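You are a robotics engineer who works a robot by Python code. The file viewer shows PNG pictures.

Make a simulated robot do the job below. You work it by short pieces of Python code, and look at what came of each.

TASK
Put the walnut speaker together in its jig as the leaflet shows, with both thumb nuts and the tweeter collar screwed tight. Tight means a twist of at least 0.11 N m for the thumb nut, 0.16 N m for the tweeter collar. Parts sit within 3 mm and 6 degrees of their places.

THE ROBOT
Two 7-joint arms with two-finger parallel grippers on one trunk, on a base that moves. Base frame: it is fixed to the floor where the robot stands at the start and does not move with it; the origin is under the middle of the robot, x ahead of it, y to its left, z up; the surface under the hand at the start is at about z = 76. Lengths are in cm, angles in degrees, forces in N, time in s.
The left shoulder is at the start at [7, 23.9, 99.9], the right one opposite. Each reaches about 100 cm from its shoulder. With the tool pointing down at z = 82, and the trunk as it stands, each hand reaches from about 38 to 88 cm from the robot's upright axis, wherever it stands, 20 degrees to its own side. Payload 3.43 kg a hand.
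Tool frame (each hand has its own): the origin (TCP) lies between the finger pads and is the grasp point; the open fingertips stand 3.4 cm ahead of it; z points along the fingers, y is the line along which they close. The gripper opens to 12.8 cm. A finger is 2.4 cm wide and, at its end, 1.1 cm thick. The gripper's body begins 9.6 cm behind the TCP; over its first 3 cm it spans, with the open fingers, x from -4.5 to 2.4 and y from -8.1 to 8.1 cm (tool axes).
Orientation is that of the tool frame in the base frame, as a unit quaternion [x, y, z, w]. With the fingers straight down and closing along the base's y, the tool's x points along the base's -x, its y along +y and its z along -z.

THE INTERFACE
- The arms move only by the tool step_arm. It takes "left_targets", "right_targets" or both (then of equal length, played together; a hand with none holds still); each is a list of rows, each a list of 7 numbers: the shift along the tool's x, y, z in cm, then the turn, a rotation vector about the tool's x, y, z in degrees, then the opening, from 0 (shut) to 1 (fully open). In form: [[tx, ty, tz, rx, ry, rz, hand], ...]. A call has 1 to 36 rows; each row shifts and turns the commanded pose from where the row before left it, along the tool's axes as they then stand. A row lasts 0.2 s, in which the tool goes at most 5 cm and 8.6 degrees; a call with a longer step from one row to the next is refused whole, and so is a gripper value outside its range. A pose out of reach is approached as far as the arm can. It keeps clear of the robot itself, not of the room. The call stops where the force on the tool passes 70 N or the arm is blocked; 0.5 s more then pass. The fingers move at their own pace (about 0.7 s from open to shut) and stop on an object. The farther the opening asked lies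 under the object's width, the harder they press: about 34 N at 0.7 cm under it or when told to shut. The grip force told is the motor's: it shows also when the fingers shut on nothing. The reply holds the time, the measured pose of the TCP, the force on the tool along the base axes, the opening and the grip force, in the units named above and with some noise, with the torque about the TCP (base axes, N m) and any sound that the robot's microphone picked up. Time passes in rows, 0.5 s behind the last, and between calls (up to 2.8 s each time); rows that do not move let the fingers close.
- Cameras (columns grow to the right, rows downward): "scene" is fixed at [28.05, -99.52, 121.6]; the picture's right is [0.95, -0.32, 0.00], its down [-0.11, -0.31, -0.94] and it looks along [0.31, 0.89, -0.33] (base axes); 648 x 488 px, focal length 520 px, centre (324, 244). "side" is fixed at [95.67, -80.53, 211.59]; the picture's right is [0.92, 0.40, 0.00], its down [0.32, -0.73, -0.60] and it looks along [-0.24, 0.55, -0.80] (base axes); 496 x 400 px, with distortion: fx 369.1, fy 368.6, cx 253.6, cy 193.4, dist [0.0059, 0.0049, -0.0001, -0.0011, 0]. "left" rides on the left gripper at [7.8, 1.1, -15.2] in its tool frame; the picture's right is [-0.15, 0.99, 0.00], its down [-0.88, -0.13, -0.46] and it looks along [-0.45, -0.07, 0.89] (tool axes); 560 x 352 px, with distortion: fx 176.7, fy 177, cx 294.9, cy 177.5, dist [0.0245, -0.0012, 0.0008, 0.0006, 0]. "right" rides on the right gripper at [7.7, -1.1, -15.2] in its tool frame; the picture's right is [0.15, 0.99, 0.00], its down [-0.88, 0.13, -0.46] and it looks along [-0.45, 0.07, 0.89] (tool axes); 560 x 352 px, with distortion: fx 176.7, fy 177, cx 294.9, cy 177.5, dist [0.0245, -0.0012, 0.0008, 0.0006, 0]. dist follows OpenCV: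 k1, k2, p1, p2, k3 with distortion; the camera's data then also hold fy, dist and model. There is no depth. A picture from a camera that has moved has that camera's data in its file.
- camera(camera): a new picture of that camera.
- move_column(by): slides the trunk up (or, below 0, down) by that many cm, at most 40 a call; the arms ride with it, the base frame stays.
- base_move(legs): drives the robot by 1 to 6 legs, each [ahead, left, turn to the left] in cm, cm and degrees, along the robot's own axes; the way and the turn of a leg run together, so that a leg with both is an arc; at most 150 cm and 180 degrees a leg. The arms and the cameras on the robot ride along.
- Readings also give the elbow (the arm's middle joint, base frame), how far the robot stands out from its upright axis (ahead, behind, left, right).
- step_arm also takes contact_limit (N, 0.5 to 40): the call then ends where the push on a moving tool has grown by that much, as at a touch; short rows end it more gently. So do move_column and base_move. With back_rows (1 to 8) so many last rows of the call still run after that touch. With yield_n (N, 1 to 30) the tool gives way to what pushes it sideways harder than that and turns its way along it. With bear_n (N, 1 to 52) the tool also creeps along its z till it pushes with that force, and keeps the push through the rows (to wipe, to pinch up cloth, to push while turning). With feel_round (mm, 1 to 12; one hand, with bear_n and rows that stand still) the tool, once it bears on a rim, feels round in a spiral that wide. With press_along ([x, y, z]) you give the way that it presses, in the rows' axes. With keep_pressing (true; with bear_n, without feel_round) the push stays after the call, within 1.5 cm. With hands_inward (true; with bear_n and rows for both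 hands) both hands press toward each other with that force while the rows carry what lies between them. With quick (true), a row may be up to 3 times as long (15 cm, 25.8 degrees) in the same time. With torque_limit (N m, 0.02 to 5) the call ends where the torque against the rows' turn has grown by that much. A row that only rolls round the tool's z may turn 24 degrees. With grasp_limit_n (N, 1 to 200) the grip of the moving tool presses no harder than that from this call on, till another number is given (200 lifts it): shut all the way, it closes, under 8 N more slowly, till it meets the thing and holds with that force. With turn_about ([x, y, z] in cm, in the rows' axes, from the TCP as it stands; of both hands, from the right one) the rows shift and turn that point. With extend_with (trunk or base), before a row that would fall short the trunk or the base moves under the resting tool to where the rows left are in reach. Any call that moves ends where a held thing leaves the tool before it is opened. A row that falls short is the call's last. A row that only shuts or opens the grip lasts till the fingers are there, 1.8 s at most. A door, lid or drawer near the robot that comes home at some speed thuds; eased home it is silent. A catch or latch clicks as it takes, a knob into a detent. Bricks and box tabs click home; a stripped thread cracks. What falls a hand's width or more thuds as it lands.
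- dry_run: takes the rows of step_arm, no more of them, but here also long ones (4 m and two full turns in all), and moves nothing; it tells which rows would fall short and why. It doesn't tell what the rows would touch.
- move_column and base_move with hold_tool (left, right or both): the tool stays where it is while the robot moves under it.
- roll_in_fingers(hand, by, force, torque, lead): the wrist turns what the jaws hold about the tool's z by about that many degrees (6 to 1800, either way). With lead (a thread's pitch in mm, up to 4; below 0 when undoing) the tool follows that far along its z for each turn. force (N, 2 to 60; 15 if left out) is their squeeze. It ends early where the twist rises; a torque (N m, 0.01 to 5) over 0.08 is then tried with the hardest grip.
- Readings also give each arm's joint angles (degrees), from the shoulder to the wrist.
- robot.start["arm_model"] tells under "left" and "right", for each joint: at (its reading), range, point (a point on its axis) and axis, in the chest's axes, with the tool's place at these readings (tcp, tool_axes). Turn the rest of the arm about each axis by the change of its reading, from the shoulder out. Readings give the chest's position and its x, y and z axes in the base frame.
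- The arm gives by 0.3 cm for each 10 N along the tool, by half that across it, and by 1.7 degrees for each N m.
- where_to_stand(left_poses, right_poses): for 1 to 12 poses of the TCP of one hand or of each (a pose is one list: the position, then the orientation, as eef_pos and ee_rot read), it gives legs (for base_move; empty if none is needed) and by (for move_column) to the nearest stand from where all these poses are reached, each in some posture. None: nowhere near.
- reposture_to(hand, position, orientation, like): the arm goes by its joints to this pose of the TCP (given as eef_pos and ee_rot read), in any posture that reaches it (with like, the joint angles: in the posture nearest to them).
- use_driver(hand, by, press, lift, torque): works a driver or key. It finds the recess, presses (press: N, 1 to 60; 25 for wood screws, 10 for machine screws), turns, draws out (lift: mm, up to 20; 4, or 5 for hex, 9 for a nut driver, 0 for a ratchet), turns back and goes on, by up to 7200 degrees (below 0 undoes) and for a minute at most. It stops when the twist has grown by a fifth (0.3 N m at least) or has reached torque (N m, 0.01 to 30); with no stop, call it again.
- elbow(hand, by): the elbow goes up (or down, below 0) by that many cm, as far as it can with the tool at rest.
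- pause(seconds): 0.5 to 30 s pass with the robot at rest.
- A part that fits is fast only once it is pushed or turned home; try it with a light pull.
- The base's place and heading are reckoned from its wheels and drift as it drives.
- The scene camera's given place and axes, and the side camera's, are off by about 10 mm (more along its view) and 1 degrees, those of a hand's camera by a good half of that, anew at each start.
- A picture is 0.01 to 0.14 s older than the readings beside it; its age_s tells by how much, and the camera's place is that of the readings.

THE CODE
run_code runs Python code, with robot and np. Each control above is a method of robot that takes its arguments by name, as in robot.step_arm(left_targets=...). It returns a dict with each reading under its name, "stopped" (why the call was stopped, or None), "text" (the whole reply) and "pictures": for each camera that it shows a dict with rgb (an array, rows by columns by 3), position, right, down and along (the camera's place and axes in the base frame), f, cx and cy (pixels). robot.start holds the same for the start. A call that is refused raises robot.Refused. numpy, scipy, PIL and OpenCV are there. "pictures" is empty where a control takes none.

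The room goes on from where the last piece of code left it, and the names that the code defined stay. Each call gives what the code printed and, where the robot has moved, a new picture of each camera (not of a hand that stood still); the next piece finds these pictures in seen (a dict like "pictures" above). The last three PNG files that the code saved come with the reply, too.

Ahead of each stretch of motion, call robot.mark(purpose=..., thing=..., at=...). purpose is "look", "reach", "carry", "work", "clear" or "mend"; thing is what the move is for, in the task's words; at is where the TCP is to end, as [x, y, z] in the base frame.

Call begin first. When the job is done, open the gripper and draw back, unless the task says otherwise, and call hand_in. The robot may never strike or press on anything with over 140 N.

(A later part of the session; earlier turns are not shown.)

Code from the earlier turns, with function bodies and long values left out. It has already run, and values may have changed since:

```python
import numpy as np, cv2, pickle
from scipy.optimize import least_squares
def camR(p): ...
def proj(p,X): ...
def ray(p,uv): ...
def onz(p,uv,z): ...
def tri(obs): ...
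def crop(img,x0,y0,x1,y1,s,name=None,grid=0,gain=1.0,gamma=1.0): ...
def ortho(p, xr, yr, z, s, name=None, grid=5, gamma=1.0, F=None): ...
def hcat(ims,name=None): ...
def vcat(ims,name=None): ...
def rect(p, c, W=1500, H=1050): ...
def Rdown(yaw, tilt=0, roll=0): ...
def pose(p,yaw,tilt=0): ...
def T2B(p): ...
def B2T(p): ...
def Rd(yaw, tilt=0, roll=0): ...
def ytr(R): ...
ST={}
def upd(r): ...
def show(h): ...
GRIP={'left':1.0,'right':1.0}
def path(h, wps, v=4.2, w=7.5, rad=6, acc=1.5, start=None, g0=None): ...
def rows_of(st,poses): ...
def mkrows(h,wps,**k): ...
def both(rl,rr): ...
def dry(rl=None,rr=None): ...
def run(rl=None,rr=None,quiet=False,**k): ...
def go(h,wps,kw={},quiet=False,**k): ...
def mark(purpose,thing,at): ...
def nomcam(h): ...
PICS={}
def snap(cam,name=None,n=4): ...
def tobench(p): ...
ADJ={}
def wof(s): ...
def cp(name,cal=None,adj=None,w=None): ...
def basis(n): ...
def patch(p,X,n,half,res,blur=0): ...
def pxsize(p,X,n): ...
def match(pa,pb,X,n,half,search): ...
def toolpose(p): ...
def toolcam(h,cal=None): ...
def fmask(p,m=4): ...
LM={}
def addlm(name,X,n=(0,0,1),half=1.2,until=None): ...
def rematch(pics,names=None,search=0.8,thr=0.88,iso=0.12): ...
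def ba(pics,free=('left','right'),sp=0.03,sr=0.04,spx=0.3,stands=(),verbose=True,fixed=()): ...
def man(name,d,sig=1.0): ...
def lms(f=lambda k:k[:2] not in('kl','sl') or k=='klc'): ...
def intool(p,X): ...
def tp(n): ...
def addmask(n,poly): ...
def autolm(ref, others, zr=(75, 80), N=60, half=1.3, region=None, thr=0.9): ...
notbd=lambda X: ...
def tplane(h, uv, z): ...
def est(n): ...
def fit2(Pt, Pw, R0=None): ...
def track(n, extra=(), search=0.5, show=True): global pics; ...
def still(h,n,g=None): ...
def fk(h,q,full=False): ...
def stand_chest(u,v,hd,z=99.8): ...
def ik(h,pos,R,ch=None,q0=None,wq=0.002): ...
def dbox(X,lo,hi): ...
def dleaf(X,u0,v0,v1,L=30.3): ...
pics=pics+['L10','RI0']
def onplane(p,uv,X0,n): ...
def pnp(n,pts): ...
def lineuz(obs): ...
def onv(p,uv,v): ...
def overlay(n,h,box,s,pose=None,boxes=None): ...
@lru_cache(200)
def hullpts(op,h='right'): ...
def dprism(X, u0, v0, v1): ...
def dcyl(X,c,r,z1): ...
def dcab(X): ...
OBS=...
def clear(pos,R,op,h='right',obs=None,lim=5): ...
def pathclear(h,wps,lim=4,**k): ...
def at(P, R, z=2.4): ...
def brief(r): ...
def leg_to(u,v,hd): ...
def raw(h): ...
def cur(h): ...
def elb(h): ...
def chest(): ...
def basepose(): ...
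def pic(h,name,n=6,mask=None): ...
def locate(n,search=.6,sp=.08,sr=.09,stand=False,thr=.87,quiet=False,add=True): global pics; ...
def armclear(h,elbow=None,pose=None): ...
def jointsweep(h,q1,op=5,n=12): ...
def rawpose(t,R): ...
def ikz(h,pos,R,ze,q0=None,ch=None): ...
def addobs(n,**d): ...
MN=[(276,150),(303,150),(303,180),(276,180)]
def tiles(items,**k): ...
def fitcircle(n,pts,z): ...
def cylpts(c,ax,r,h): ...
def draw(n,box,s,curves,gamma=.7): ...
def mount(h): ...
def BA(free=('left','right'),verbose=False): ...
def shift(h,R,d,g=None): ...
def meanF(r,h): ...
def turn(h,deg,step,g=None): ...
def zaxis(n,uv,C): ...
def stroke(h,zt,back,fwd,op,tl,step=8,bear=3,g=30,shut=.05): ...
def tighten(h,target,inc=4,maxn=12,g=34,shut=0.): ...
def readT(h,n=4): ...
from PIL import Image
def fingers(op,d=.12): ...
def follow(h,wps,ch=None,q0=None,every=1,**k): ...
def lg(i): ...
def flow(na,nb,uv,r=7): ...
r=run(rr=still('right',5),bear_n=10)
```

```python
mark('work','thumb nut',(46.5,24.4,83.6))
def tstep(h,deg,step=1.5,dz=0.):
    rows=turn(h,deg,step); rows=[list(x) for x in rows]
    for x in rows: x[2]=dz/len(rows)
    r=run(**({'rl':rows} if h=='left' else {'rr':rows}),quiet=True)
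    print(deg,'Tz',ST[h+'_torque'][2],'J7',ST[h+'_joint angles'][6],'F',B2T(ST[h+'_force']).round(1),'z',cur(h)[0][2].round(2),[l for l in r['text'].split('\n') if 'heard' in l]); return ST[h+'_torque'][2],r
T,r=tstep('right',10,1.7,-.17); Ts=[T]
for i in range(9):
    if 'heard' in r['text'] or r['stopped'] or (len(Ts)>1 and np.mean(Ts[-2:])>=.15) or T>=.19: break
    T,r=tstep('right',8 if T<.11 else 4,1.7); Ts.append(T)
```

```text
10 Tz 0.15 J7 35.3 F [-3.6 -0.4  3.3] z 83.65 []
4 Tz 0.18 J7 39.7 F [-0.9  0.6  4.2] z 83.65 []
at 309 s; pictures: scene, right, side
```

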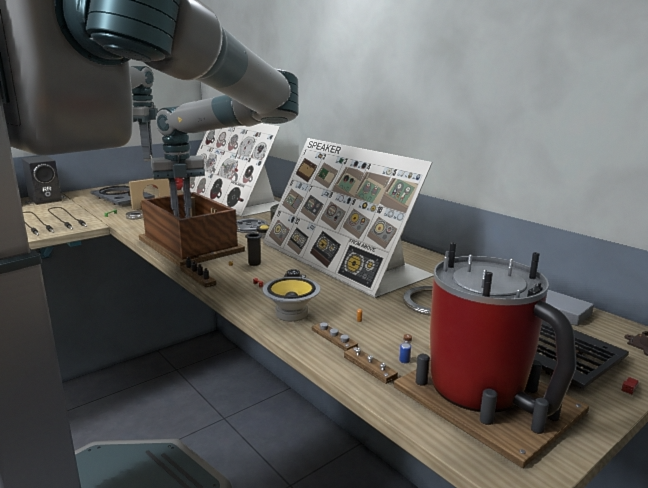

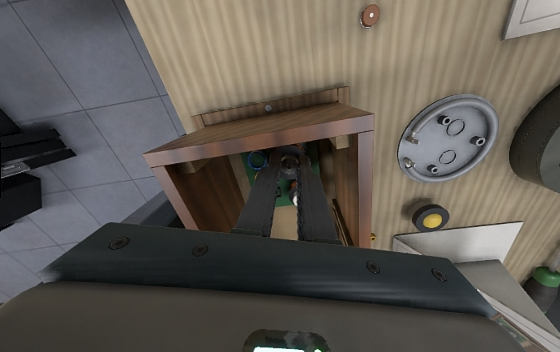

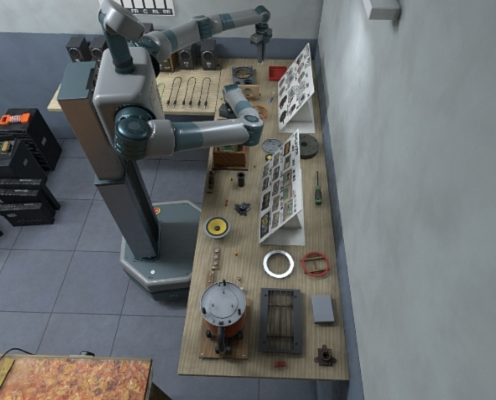

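```python
def seenin(X,maxd=80,m=10):
    X=np.array(X,float); o=[]
    for n in PICS:
        c=cp(n); uv=proj(c,X); H,W=c['rgb'].shape[:2]
        if np.isfinite(uv).all() and m<uv[0]<W-m and m<uv[1]<H-m and ('mask' not in c or not c['mask'][int(uv[1]),int(uv[0])]) and (np.linalg.norm(c['position']-X)<maxd): o.append((round(float(np.linalg.norm(c['position']-X))),n))
    return sorted(o)
X=np.array([50.5,-54.5,77.5]); v=seenin(X); print(v)
tiles([(n,proj(cp(n),X)) for d,n in v[:8]]+[('SC5',proj(cp('SC4'),X)),('SI5',proj(cp('SI4'),X))],s=4,r=45,per=4,name='a.png',gamma=.8)
# leaflet panels
e1=np.array([.5,0,.866]); F=np.eye(4); F[:3,0]=e1; F[:3,1]=[0,1,0]; F[:3,2]=np.cross(e1,[0,1,0]); F[:3,3]=[59.9,0,75.9]
X5=F[:3,3]+23*e1+[0,-31,0]; v=seenin(X5); print(v)
hcat([ortho(cp(n),(16,30),(-37,-24),0,40,grid=0,F=F) for d,n in v[:3]],'b.png')
```

```text
[(23, 'R16'), (27, 'R15'), (65, 'R1'), (65, 'R6'), (65, 'RI0')]
[(38, 'R1'), (39, 'R6')]
at 309 s; pictures: a.png, b.png
```

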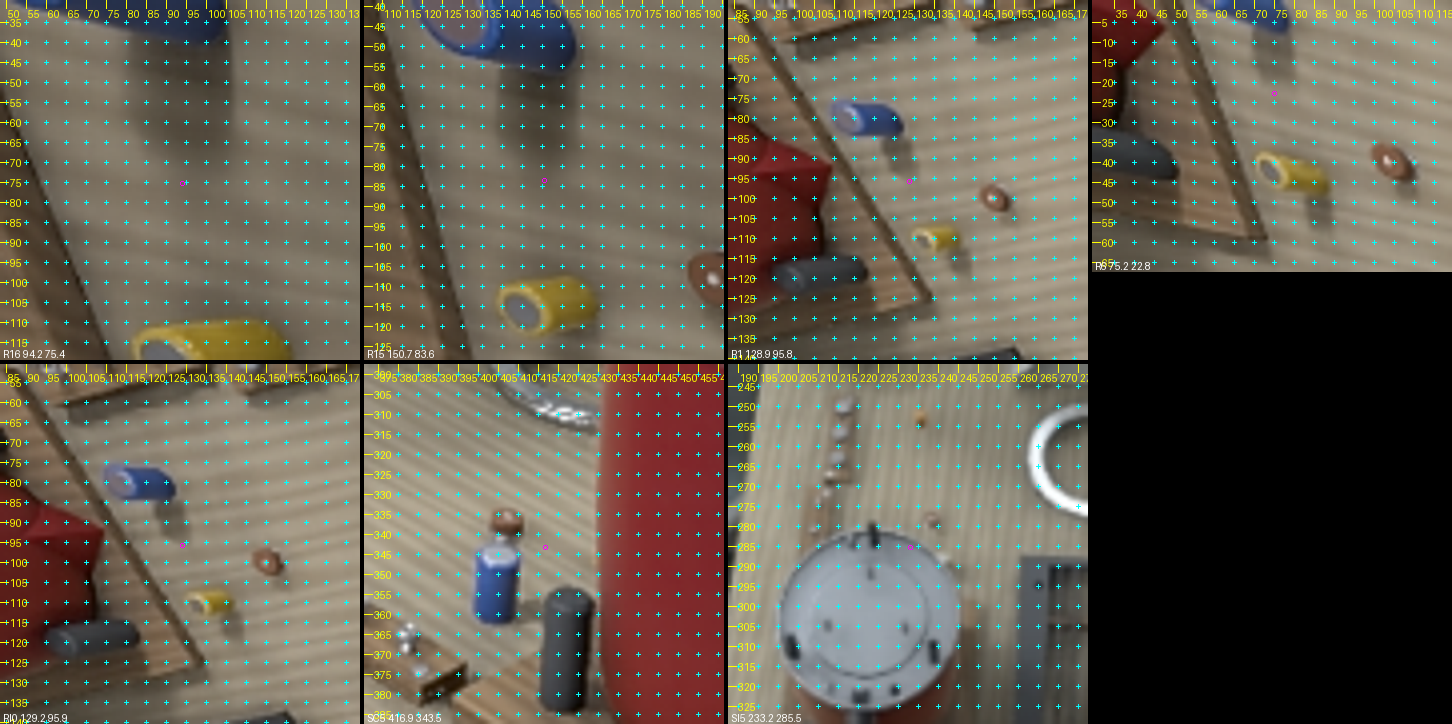

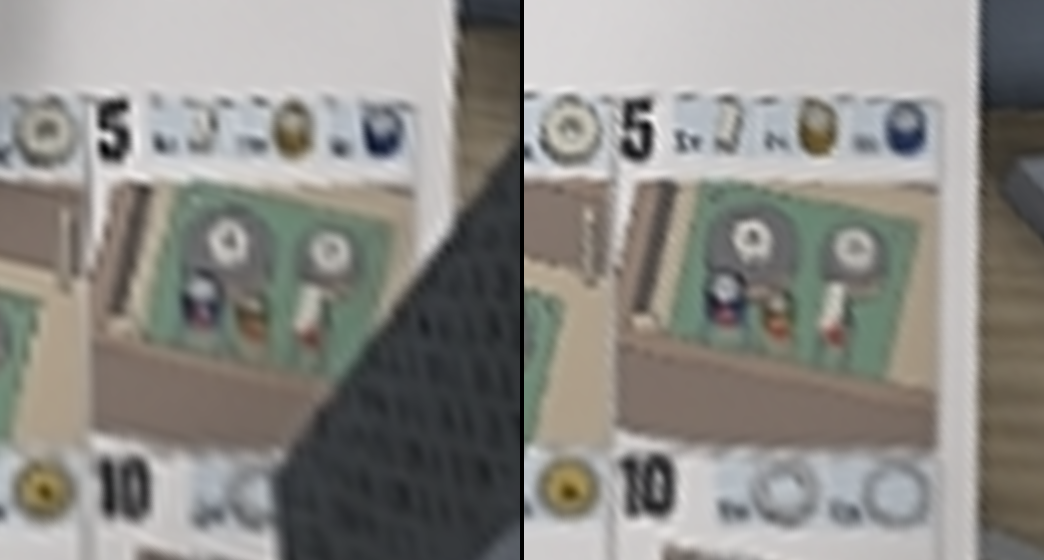

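```python
for n in ('R1','R6','R15','R16'): print(n,ADJ.get(n),n in pics,PICS[n].get('stand'))
hcat([crop(PICS['R15'],90,25,190,135,7,grid=5,gamma=.8),crop(PICS['R16'],30,5,140,135,6,grid=5,gamma=.8)],'a.png')
hcat([crop(PICS['R1'],95,65,155,125,10,grid=5,gamma=.8),crop(PICS['R6'],45,0,105,60,10,grid=5,gamma=.8),crop(PICS['SC4'],385,320,435,380,10,grid=5,gamma=.8)],'b.png')
Image.fromarray(PICS['R15']['rgb']).resize((1400,880),Image.LANCZOS).save('c.png')
```

```text
R1 [ 0.063  0.056  0.029  0.025 -0.004 -0.03 ] True 1
R6 [-0.028 -0.026  0.061  0.053  0.015  0.02 ] True 2
R15 [ 0.022 -0.01  -0.074 -0.011  0.02  -0.01 ] True 2
R16 [-0.011  0.038 -0.032  0.    -0.063  0.081] True 2
at 309 s; pictures: a.png, b.png, c.png
```

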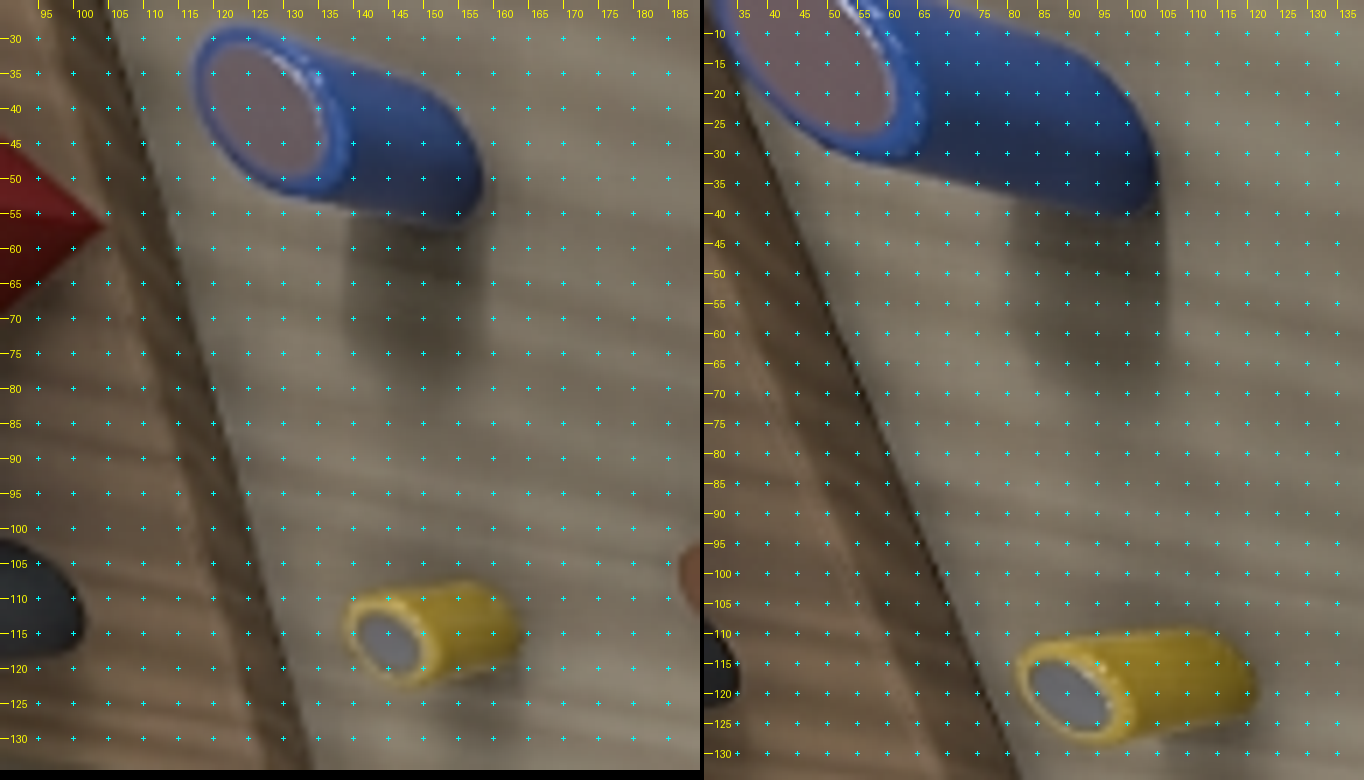

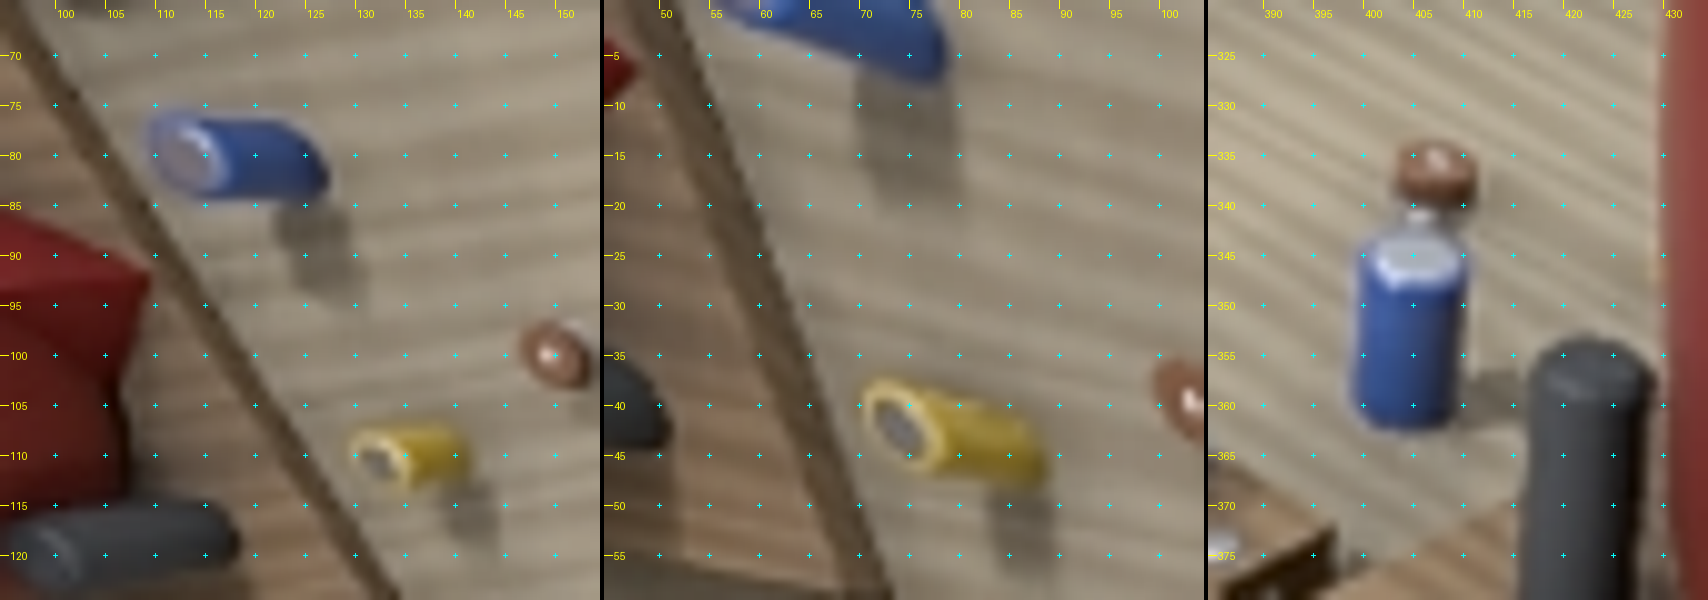

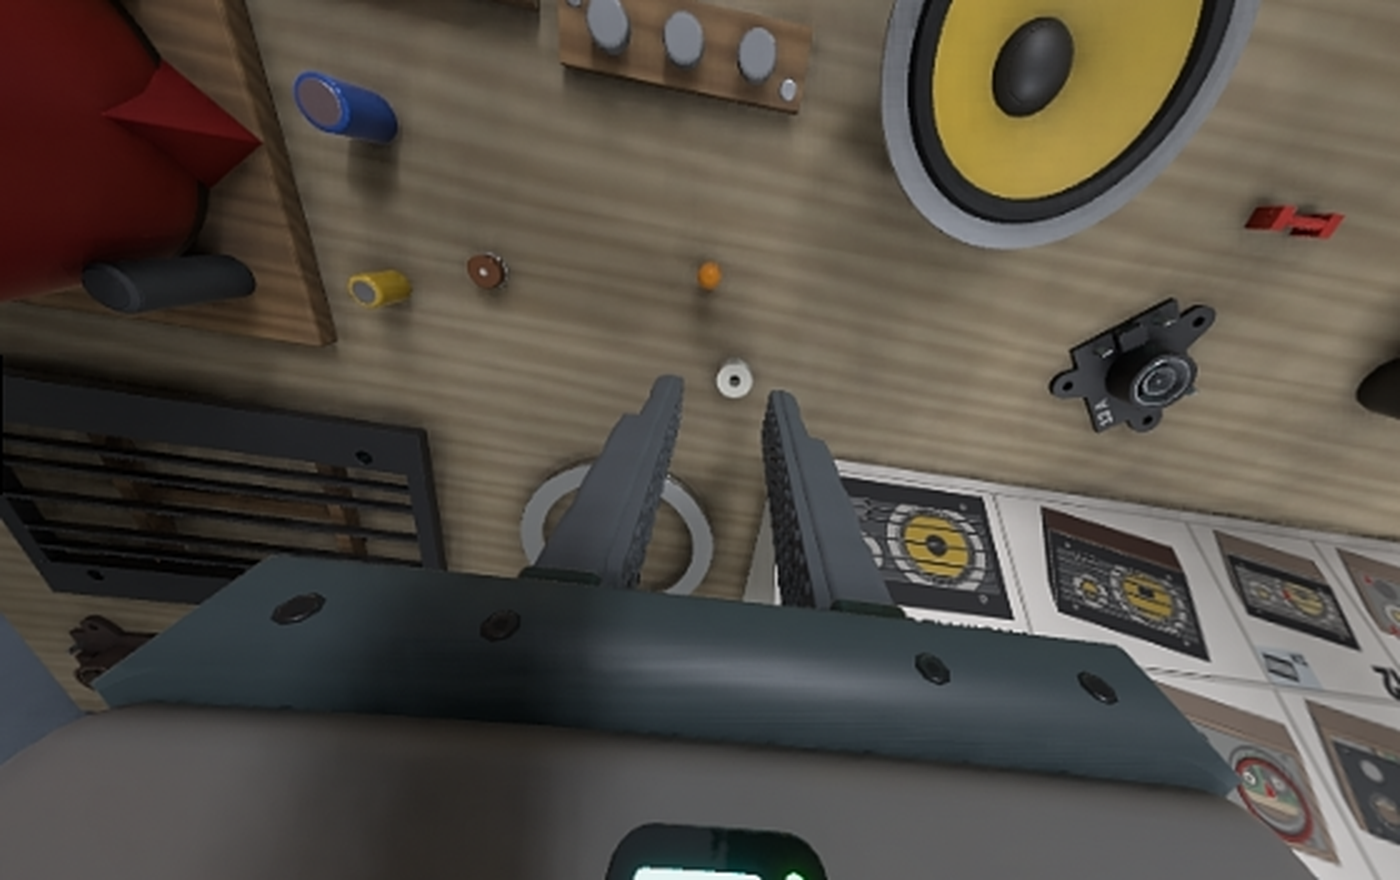

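```python
C={n:cp(n) for n in ('R1','R6','R15','R16','SC4','SI4')}
Yt,e=tri([(C['R15'],(145.1,116.3)),(C['R16'],(90.8,120.1)),(C['R1'],(132.3,110.4)),(C['R6'],(74.2,42.3))]); print('yellow top',Yt,e)
Bt,e=tri([(C['R15'],(128.0,40.6)),(C['R1'],(113.2,80)),(C['SC4'],(405.2,345.0))]); print('blue top',Bt,e)
print('Y r',fitcircle('R15',[(138.5,113.5),(141.5,109.5),(149,112),(152.3,118),(149,122.6),(142,120.5)],Yt[2]))
print('B r',fitcircle('R15',[(117,35),(122,28.3),(132,31.5),(139,44),(135,52.3),(126,50.5),(119,43)],Bt[2]))
# base of the caps
print('Y base',zaxis('R16',(122,119),Yt[:2]+[0,.6]),zaxis('R15',(164,115),Yt[:2]+[0,.6]))
print('B base',zaxis('R16',(105,31),Bt[:2]+[0,.85]),zaxis('R15',(158.5,50),Bt[:2]+[0,.85]))
print('spout tip',tri([(C['R15'],(104.5,57)),(C['R1'],(109.3,92)),(C['R6'],(48,6))]))
hcat([crop(PICS['R1'],0,20,160,180,5,grid=10,gamma=.7),crop(PICS['SC4'],400,230,600,430,4,grid=10,gamma=.8)],'a.png')
crop(PICS['SI4'],185,265,260,365,8,'b.png',grid=10)
```

```text
yellow top [ 53.828 -54.993  78.545] [array([0.8, 0.1]), array([-1. , -0.5]), array([0.2, 0.3]), array([-0.2, -0.3])]
blue top [ 47.022 -54.879  78.662] [array([ 0.1, -0.8]), array([0.1, 0.3]), array([ 0.1, -0.1])]
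Y r (array([ 53.81 , -55.043]), np.float64(0.7017355635631868))
B r (array([ 47.094, -54.89 ]), np.float64(0.9038043570455018))
Y base [ 53.997 -54.336  76.388] [ 53.852 -54.384  76.501]
B base [ 47.28  -54.053  75.925] [ 47.232 -54.044  75.956]
spout tip (array([ 48.772, -58.408,  77.547]), [array([-0.4, -0.5]), array([ 0.4, -0.1]), array([-0.4,  0.2])])
at 309 s; pictures: a.png, b.png
```

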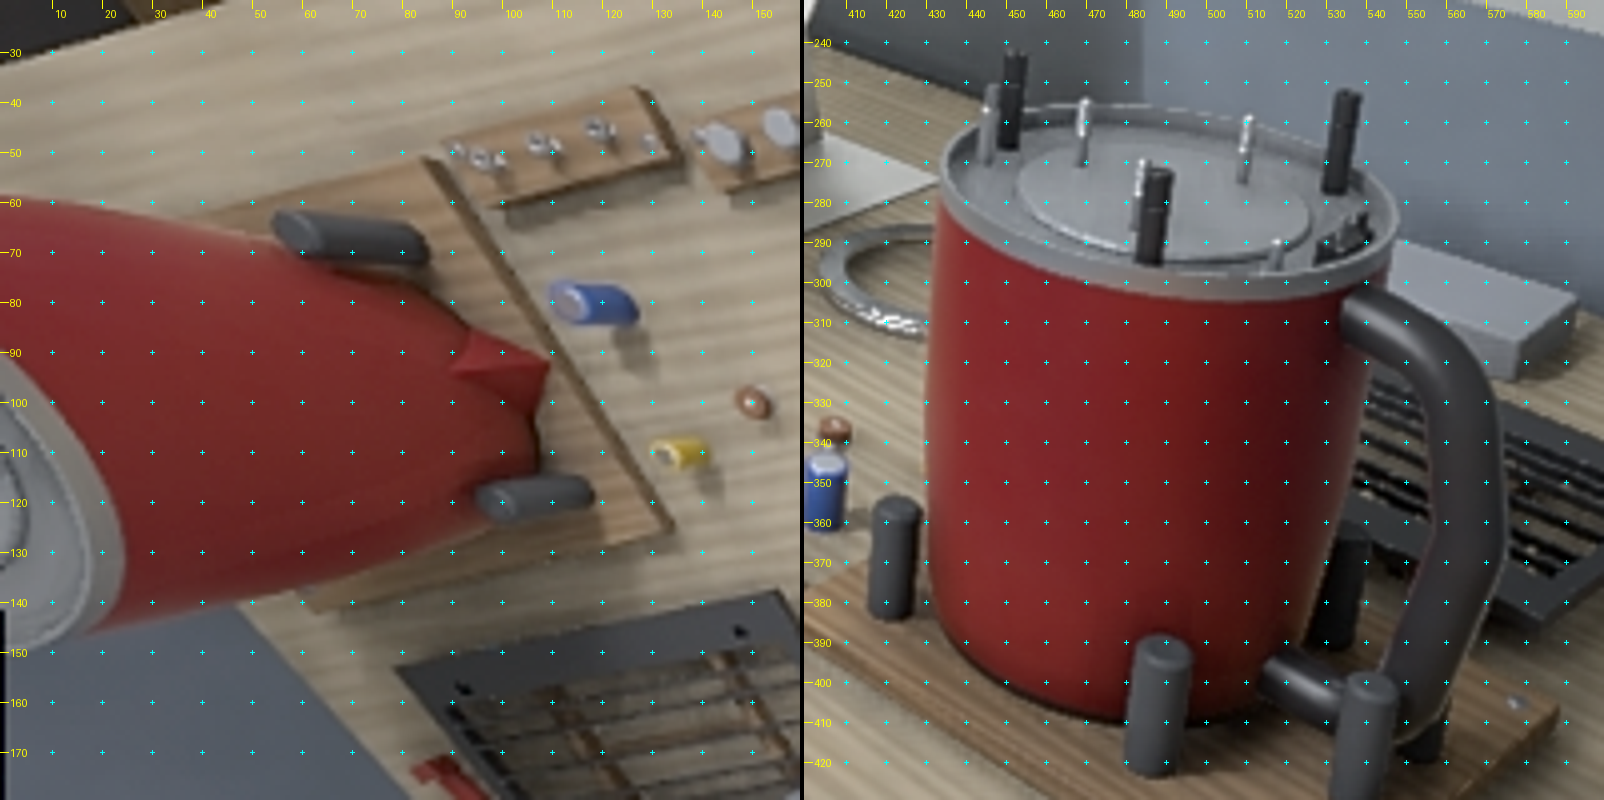

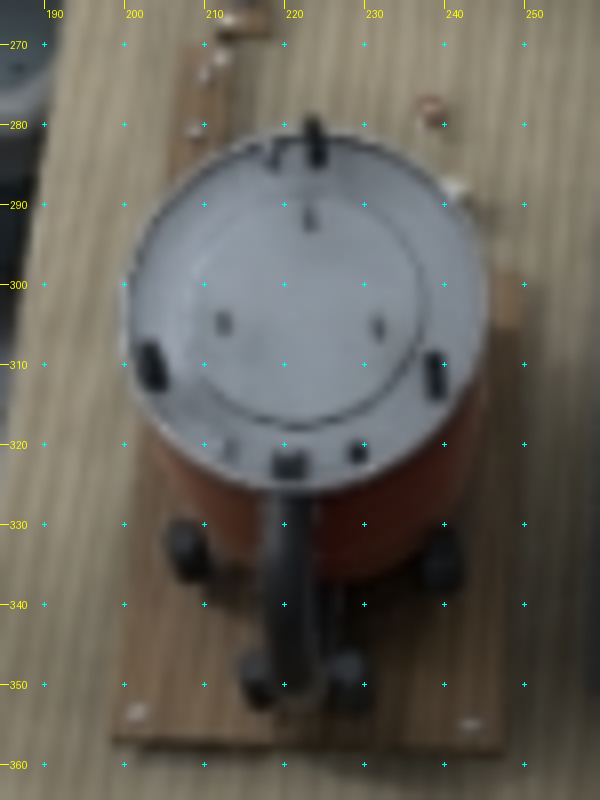

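```python
OBS['kettle']=lambda X:np.minimum(dcyl(X,(48.7,-67.5),7.6,94.8),np.minimum.reduce([dcyl(X,(48.7+6.4*np.cos(t_),-67.5+6.4*np.sin(t_)),.6,97.9) for t_ in np.radians([90,210,330])]))
OBS['brace']=lambda X:dbox(X,(45.5,58.0,75),(59,59.6,86.6))
RS=np.array([43.05,19.93,77.95])
for yaw in(0,-180):
    wl=[((57,70,96.5),None,None),((43.5,22,96),Rd(yaw*.98 if yaw else 0),None),((RS[0],RS[1],84),Rd(yaw),None)]
    print(yaw,pathclear('left',wl,rad=[6,7])); follow('left',wl,rad=[6,7],every=6)
t0,R0=cur('right'); RB=Rd(-85,12); tB=at([47.05,-54.88,77.3],RB,3.4); print(tB,clear(tB,RB,3.2))
wr=[((t0[0],t0[1]-.3,95),R0,.2),((48,-44,97),Rd(-85,12),.25),(tB-RB.apply([0,0,3.5]),RB,.25)]
print(pathclear('right',wr,rad=[6,12])); follow('right',wr,rad=[6,12],every=4)
```

```text
0 {'cab': (3.0, 'finger', [43.0, 20.0, 84.0])}
0 [58. 75. 93.] [ 61.  59. -53.  49.  71. -90. -64.] e0.0 [ 29.  59. 118.] {}
6 [52. 52. 96.] [ 49.  72. -52. 106.  78. -93.  -4.] e0.0 [ 20.  62. 119.] {}
12 [45. 29. 96.] [  49.   56.  -55.  136.   74. -105.   58.] e0.0 [ 28.  57. 112.] {}
17 [43. 20. 84.] [  38.   44.  -67.  134.   53. -102.   70.] e0.0 [ 29.  50. 103.] {}
-180 {'cab': (3.0, 'finger', [43.0, 20.0, 84.0])}
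0 [58. 75. 93.] [ 61.  59. -53.  49.  71. -90. -64.] e0.0 [ 29.  59. 118.] {}
6 [54. 59. 96.] [ 53.  71. -53.  94.  79. -92. -62.] e0.0 [ 20.  62. 120.] {}
12 [50. 44. 96.] [ 51.  70. -56. 119.  78. -93. -78.] e0.0 [ 21.  61. 119.] {}
18 [45. 28. 96.] [  54.   57.  -63.  137.   74. -101.  -92.] e0.0 [ 29.  57. 114.] {}
24 [43. 20. 84.] [  45.   45.  -76.  134.   55.  -97. -106.] e0.0 [ 31.  52. 106.] {}
[ 46.988 -54.176  80.626] {'table': (1.1, 'finger'), 'kettle': (3.4, 'bump')}
{'cab': (2.1, 'finger', [47.0, 24.0, 87.0])}
0 [47. 24. 85.] [  73.  -15. -103.   84. -106.   80.   39.] e0.0 [ 55.  -8. 115.] {}
4 [47. 16. 95.] [ 82.  -4. -97. 105. -99.  87.  44.] e0.0 [ 59. -15. 122.] {}
8 [47. -0. 96.] [  84.   15. -100.  127.  -99.   88.   41.] e0.0 [ 61. -29. 123.] {}
12 [ 47. -17.  96.] [  87.   38. -104.  141. -102.   88.   27.] e0.0 [ 57. -46. 125.] {}
16 [ 48. -33.  97.] [  75.   67.  -91.  143. -105.   96.   -6.] e1.4 [ 43. -62. 123.] {}
20 [ 48. -48.  92.] [  65.   89.  -92.  137. -118.   82.  -34.] e0.0 [ 29. -69. 126.] {}
23 [ 47. -53.  84.] [  58.   90.  -99.  127. -126.   68.  -38.] e0.0 [ 27. -69. 126.] {}
at 309 s; pictures: none, as the robot has not moved
```

```python
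hovB=tB-RB.apply([0,0,3.2])
wr=[((t0[0],t0[1]-.3,95),R0,.2),((56,-18,96),Rd(-90,6),.25),((48.5,-49,92),RB,.25),(hovB,RB,.25)]
print(pathclear('right',wr,rad=[6,20,8])); follow('right',wr,rad=[6,20,8],every=4)
rr=[[0,0,-.12,0,0,0,.2]]+mkrows('right',wr,rad=[6,20,8],g0=.2,start=(t0,R0),acc=2)
wl=[((57,70,96.5),None,None),((43.5,22,96),Rd(-1),None),((RS[0],RS[1],83.9),Rd(-.4),None)]
rl=still('left',3)+mkrows('left',wl,rad=[6,7],acc=2)
print(len(rl),len(rr)); rr+=still('right',1,.25); dry(rl,rr)
```

```text
{'cab': (2.1, 'finger', [47.0, 24.0, 87.0])}
0 [47. 24. 85.] [  73.  -15. -103.   84. -106.   80.   39.] e0.0 [ 55.  -8. 115.] {}
4 [48. 16. 95.] [ 82.  -3. -97. 103. -98.  86.  40.] e0.0 [ 60. -15. 122.] {}
8 [52. -0. 96.] [ 85.  17. -99. 120. -98.  86.  30.] e0.0 [ 61. -31. 124.] {}
12 [ 54. -16.  95.] [  87.   40. -103.  131. -101.   86.   11.] e0.0 [ 57. -47. 125.] {}
16 [ 53. -32.  94.] [  88.   64. -109.  137. -108.   85.   -9.] e0.0 [ 45. -61. 126.] {}
20 [ 49. -48.  91.] [  86.   87. -114.  135. -118.   81.  -34.] e0.0 [ 30. -69. 126.] {}
23 [ 47. -54.  84.] [  79.   90. -120.  127. -126.   67.  -38.] e0.0 [ 27. -69. 126.] {}
22 26
27 rows: every row is in reach
at 309 s; pictures: scene, side
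```

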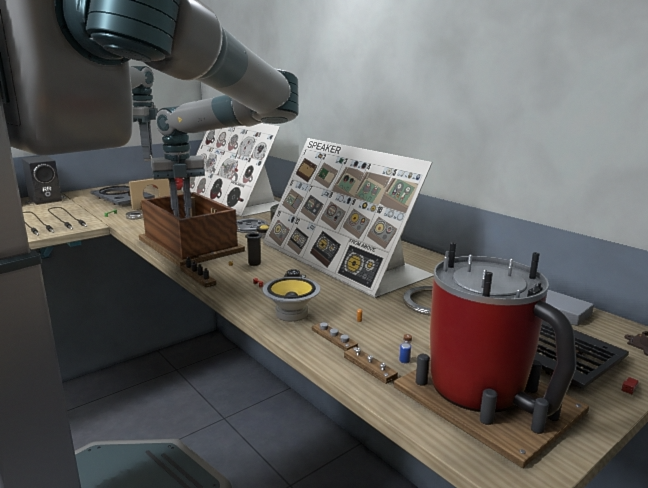

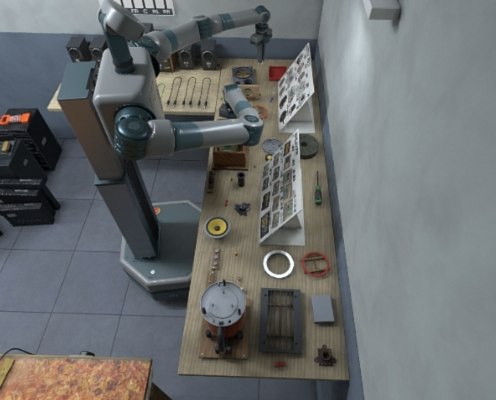

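```python
rr=[[0,0,-.12,0,0,0,GRIP['right']],[0,0,0,0,0,0,.2]]+rr[1:]; rl=still('left',2)+rl
mark('carry','resistor',(RS[0],RS[1],82.25))
run(rl,rr)
pic('left','L21',8); pic('right','R50',8)
addmask('L21',[(280,135),(312,135),(312,185),(280,185)])
c=cp('L21'); sh=np.array([.13,-.04,0])
tiles([('L21',proj(c,LM[k]['X']+sh)) for k in ['pFR','pNR','ringB','ringY','boxFL','boxFLi','boxNL','boxNLi','boxFR','boxFRi','boxNRi']],s=11,r=12,per=6,name='a.png')
crop(PICS['L21'],245,110,355,200,10,'b.png',grid=5,gamma=.7)
crop(PICS['R50'],250,120,330,200,10,'c.png',grid=5,gamma=.7)
```

```text
>> None ["left joints allow a turn about the tool's z of: [280.0, -110.0]", "right joints allow a turn about the tool's z of: [200.0, -130.0]"]
left p [43.2  19.93 83.63] ytr [-0.49  0.06  0.34] open 0.91 gf 30.2 F [ 0.3  0.2 -0.6] T [-0.02  0.02 -0.04] q [45.6, 45.5, -77.0, 133.5, 54.1, -96.0, 73.9] elb [ 31.  51. 106.]
right p [ 46.73 -53.35  83.58] ytr [-85.25  11.76  -0.02] open 3.21 gf 0.0 F [-0.3 -0.2 -0.3] T [-0.03  0.    0.02] q [75.5, 89.8, -116.9, 127.3, -126.6, 67.5, -37.1] elb [ 27. -70. 126.]
at 317 s; pictures: scene, right, left, side, a.png, b.png, c.png
```

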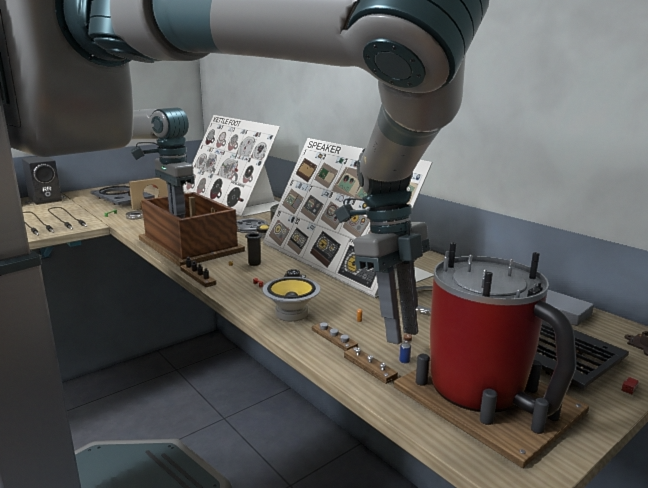

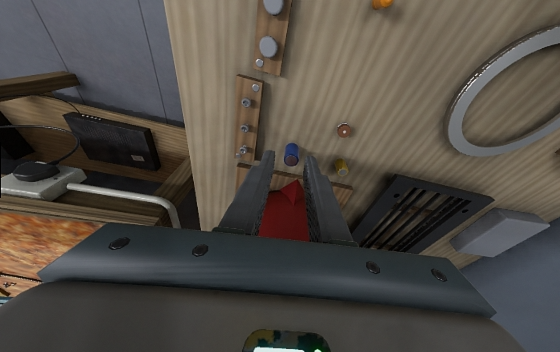

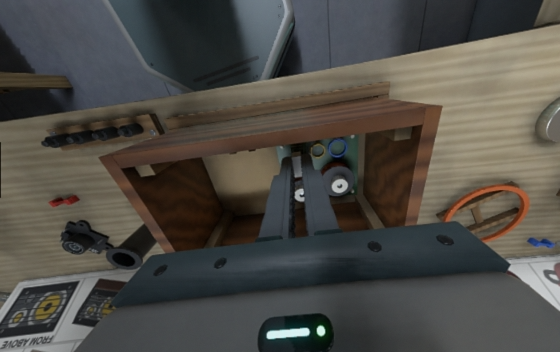

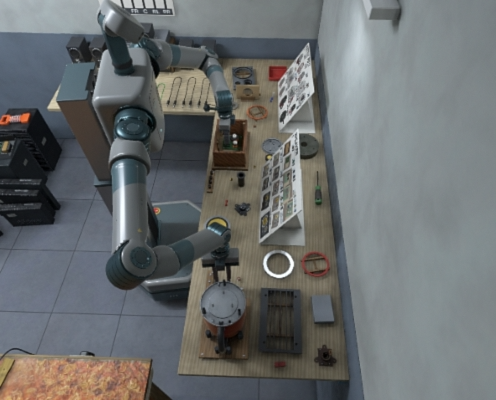

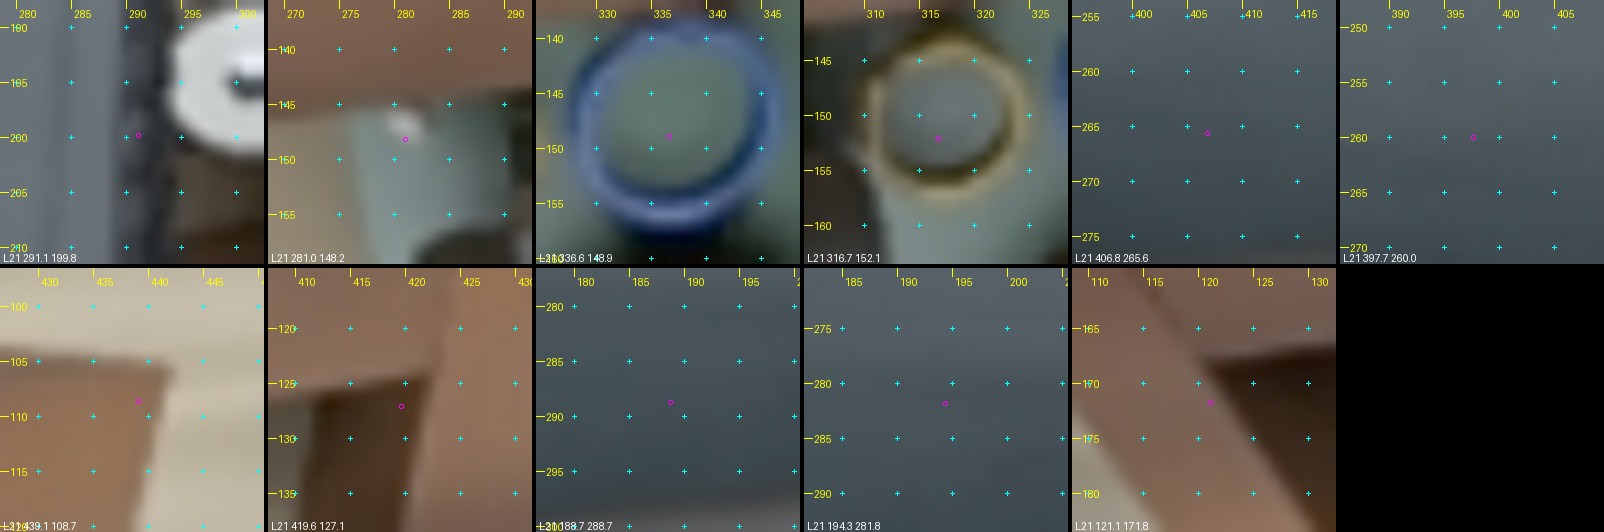

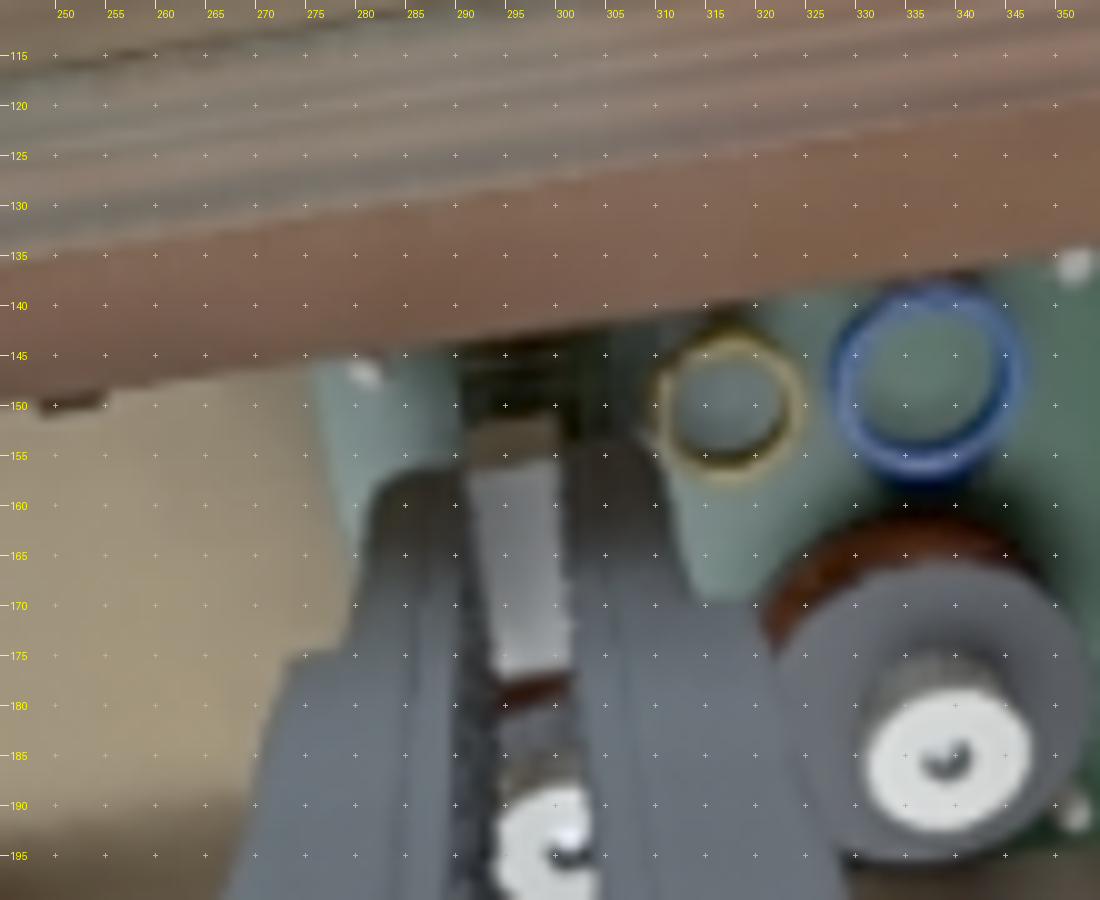

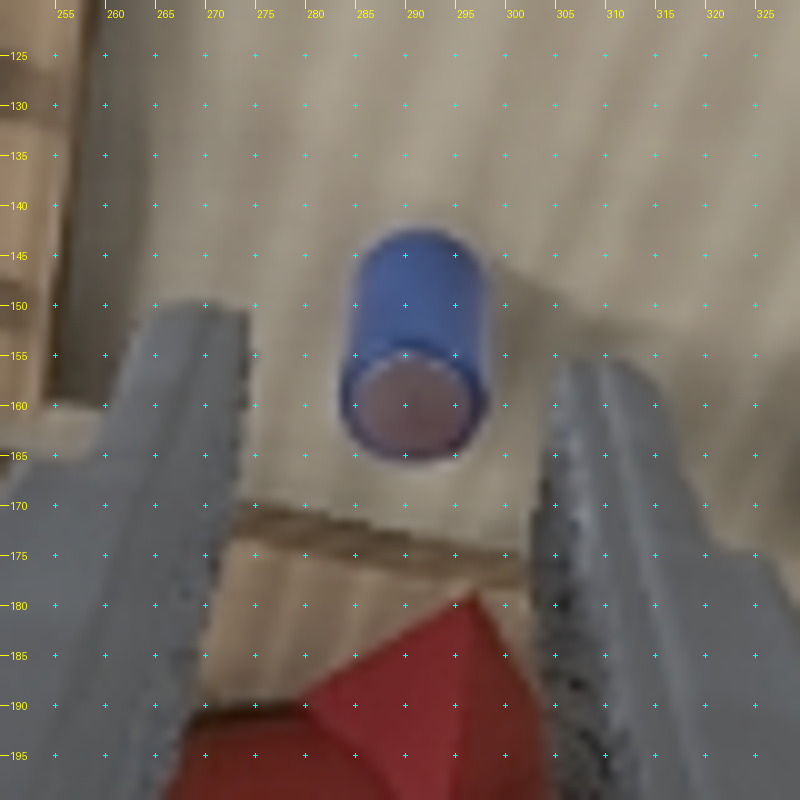

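```python
BOX={k:LM[k]['X'].copy() for k in ['SL','SR','pFR','pNR','ringB','ringY','boxFL','boxFLi','boxNL','boxNLi','boxFR','boxFRi','boxNRi','postFR']}
BOX['NL']=np.array([46.34,24.41,80.88]); BOX['NR']=np.array([46.88,19.83,80.88])
BOBS={}
def locbox(n,sp=.3,sr=(.12,.12,.4),**obs):
    BOBS.setdefault(n,{}).update(obs); obs=BOBS[n]
    X=np.array([BOX[k] for k in obs]); U=np.array([obs[k] for k in obs],float)
    f=lambda x:np.r_[((proj(cp(n,adj={n:x}),X)-U)/.35).ravel(),x[:3]/sp,x[3:]/np.array(sr)]
    x=least_squares(f,np.zeros(6),loss='soft_l1',f_scale=2).x; ADJ[n]=x; t,R=est(n)
    print(n,'adj',x.round(2),'res',{k:e.round(1).tolist() for k,e in zip(obs,proj(cp(n),X)-U)},'tool',t,ytr(R)); return t,R
t,R=locbox('L21',ringB=(337.2,147.6),ringY=(317.3,150.0),boxNL=(442.6,105.9),boxNLi=(422.6,124.0),boxNRi=(119.7,167.9),NL=(339.2,185.5),pNR=(281,146.9))
print('res top',tplane('left',[(291.3,156.8),(300.3,155.4),(301.5,176.2),(294,177.3)],2.1).round(2),'bottom',tplane('left',[(291.3,151.8),(299.8,150.7)],4.3).round(2))
hcat([ortho(cp(n),(40.5,45),(18.3,26.5),78.5,60,grid=1,gamma=.6) for n in ('R30','R41','R42')],'a.png')
hcat([ortho(cp(n),(41,45),(18.5,21.5),78.5,140,grid=.5,gamma=.6) for n in ('R30','R41','R42')],'b.png')
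```

```text
L21 adj [ 0.09 -0.11 -0.05  0.02 -0.01  0.38] res {'ringB': [0.2, -0.2], 'ringY': [0.1, 0.4], 'boxNL': [-0.2, -0.3], 'boxNLi': [-0.1, 0.3], 'boxNRi': [-0.2, 0.1], 'NL': [0.2, 0.2], 'pNR': [0.5, -0.6]} tool [43.177 19.823 83.597] [-0.227  0.132  0.281]
res top [[ 1.5  -0.41  2.1 ]
 [ 1.51  0.54  2.1 ]
 [-0.91  0.35  2.1 ]
 [-0.93 -0.49  2.1 ]] bottom [[ 1.3  -0.47  4.3 ]
 [ 1.28  0.52  4.3 ]]
at 317 s; pictures: a.png, b.png
```

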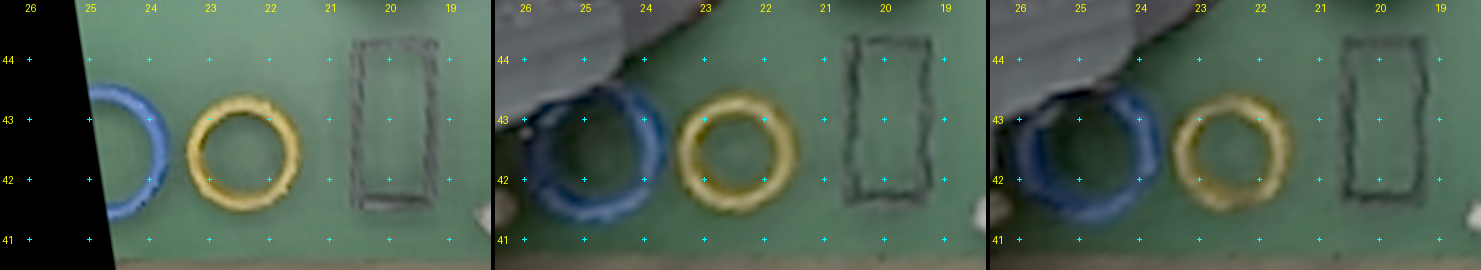

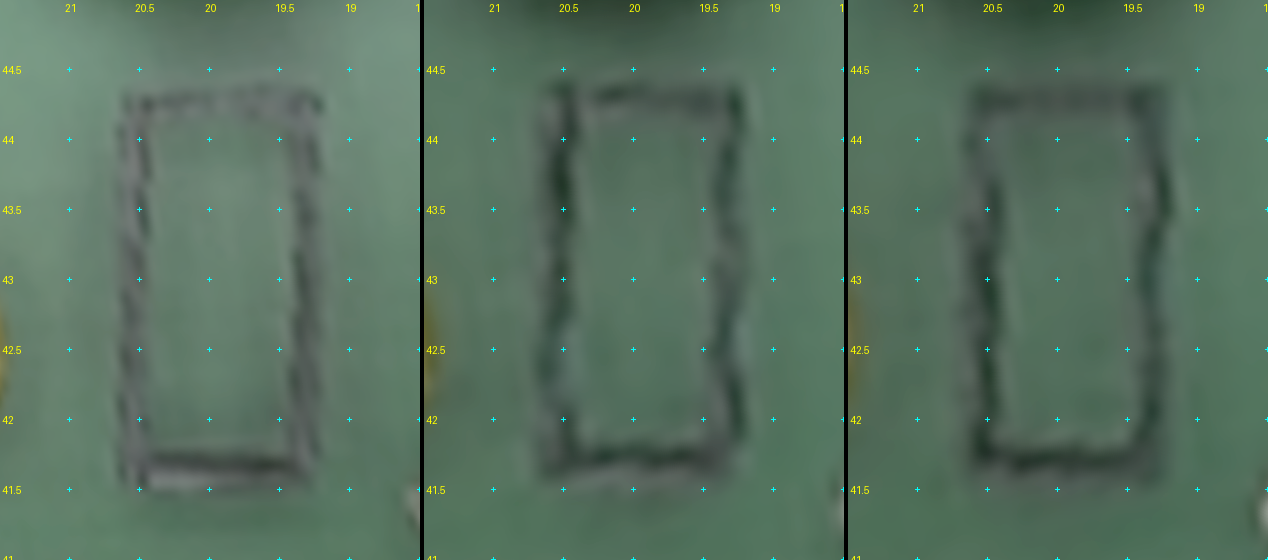

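```python
X=np.array([58.9,75.85,77.]); v=seenin(X,40); print(v)
tiles([(n,proj(cp(n),X)) for d,n in v[:8]],s=12,r=15,per=4,name='a.png',gamma=.8)
hcat([crop(PICS[n],275,140,320,190,12,grid=5,gamma=.7) for n in ('L19','L20','L21')],'b.png')
for n in('L17','L18','L19'): t_,R_=est(n); print(n,t_,ytr(R_))
```

```text
[(26, 'L18'), (28, 'L12'), (32, 'L20'), (33, 'L15')]
L17 [46.998 20.2   81.656] [-99.844  19.983  -0.181]
L18 [58.786 75.848 86.154] [-40.938   0.261   0.23 ]
L19 [58.909 75.808 80.254] [-40.471  -0.098  -0.05 ]
at 317 s; pictures: a.png, b.png
```

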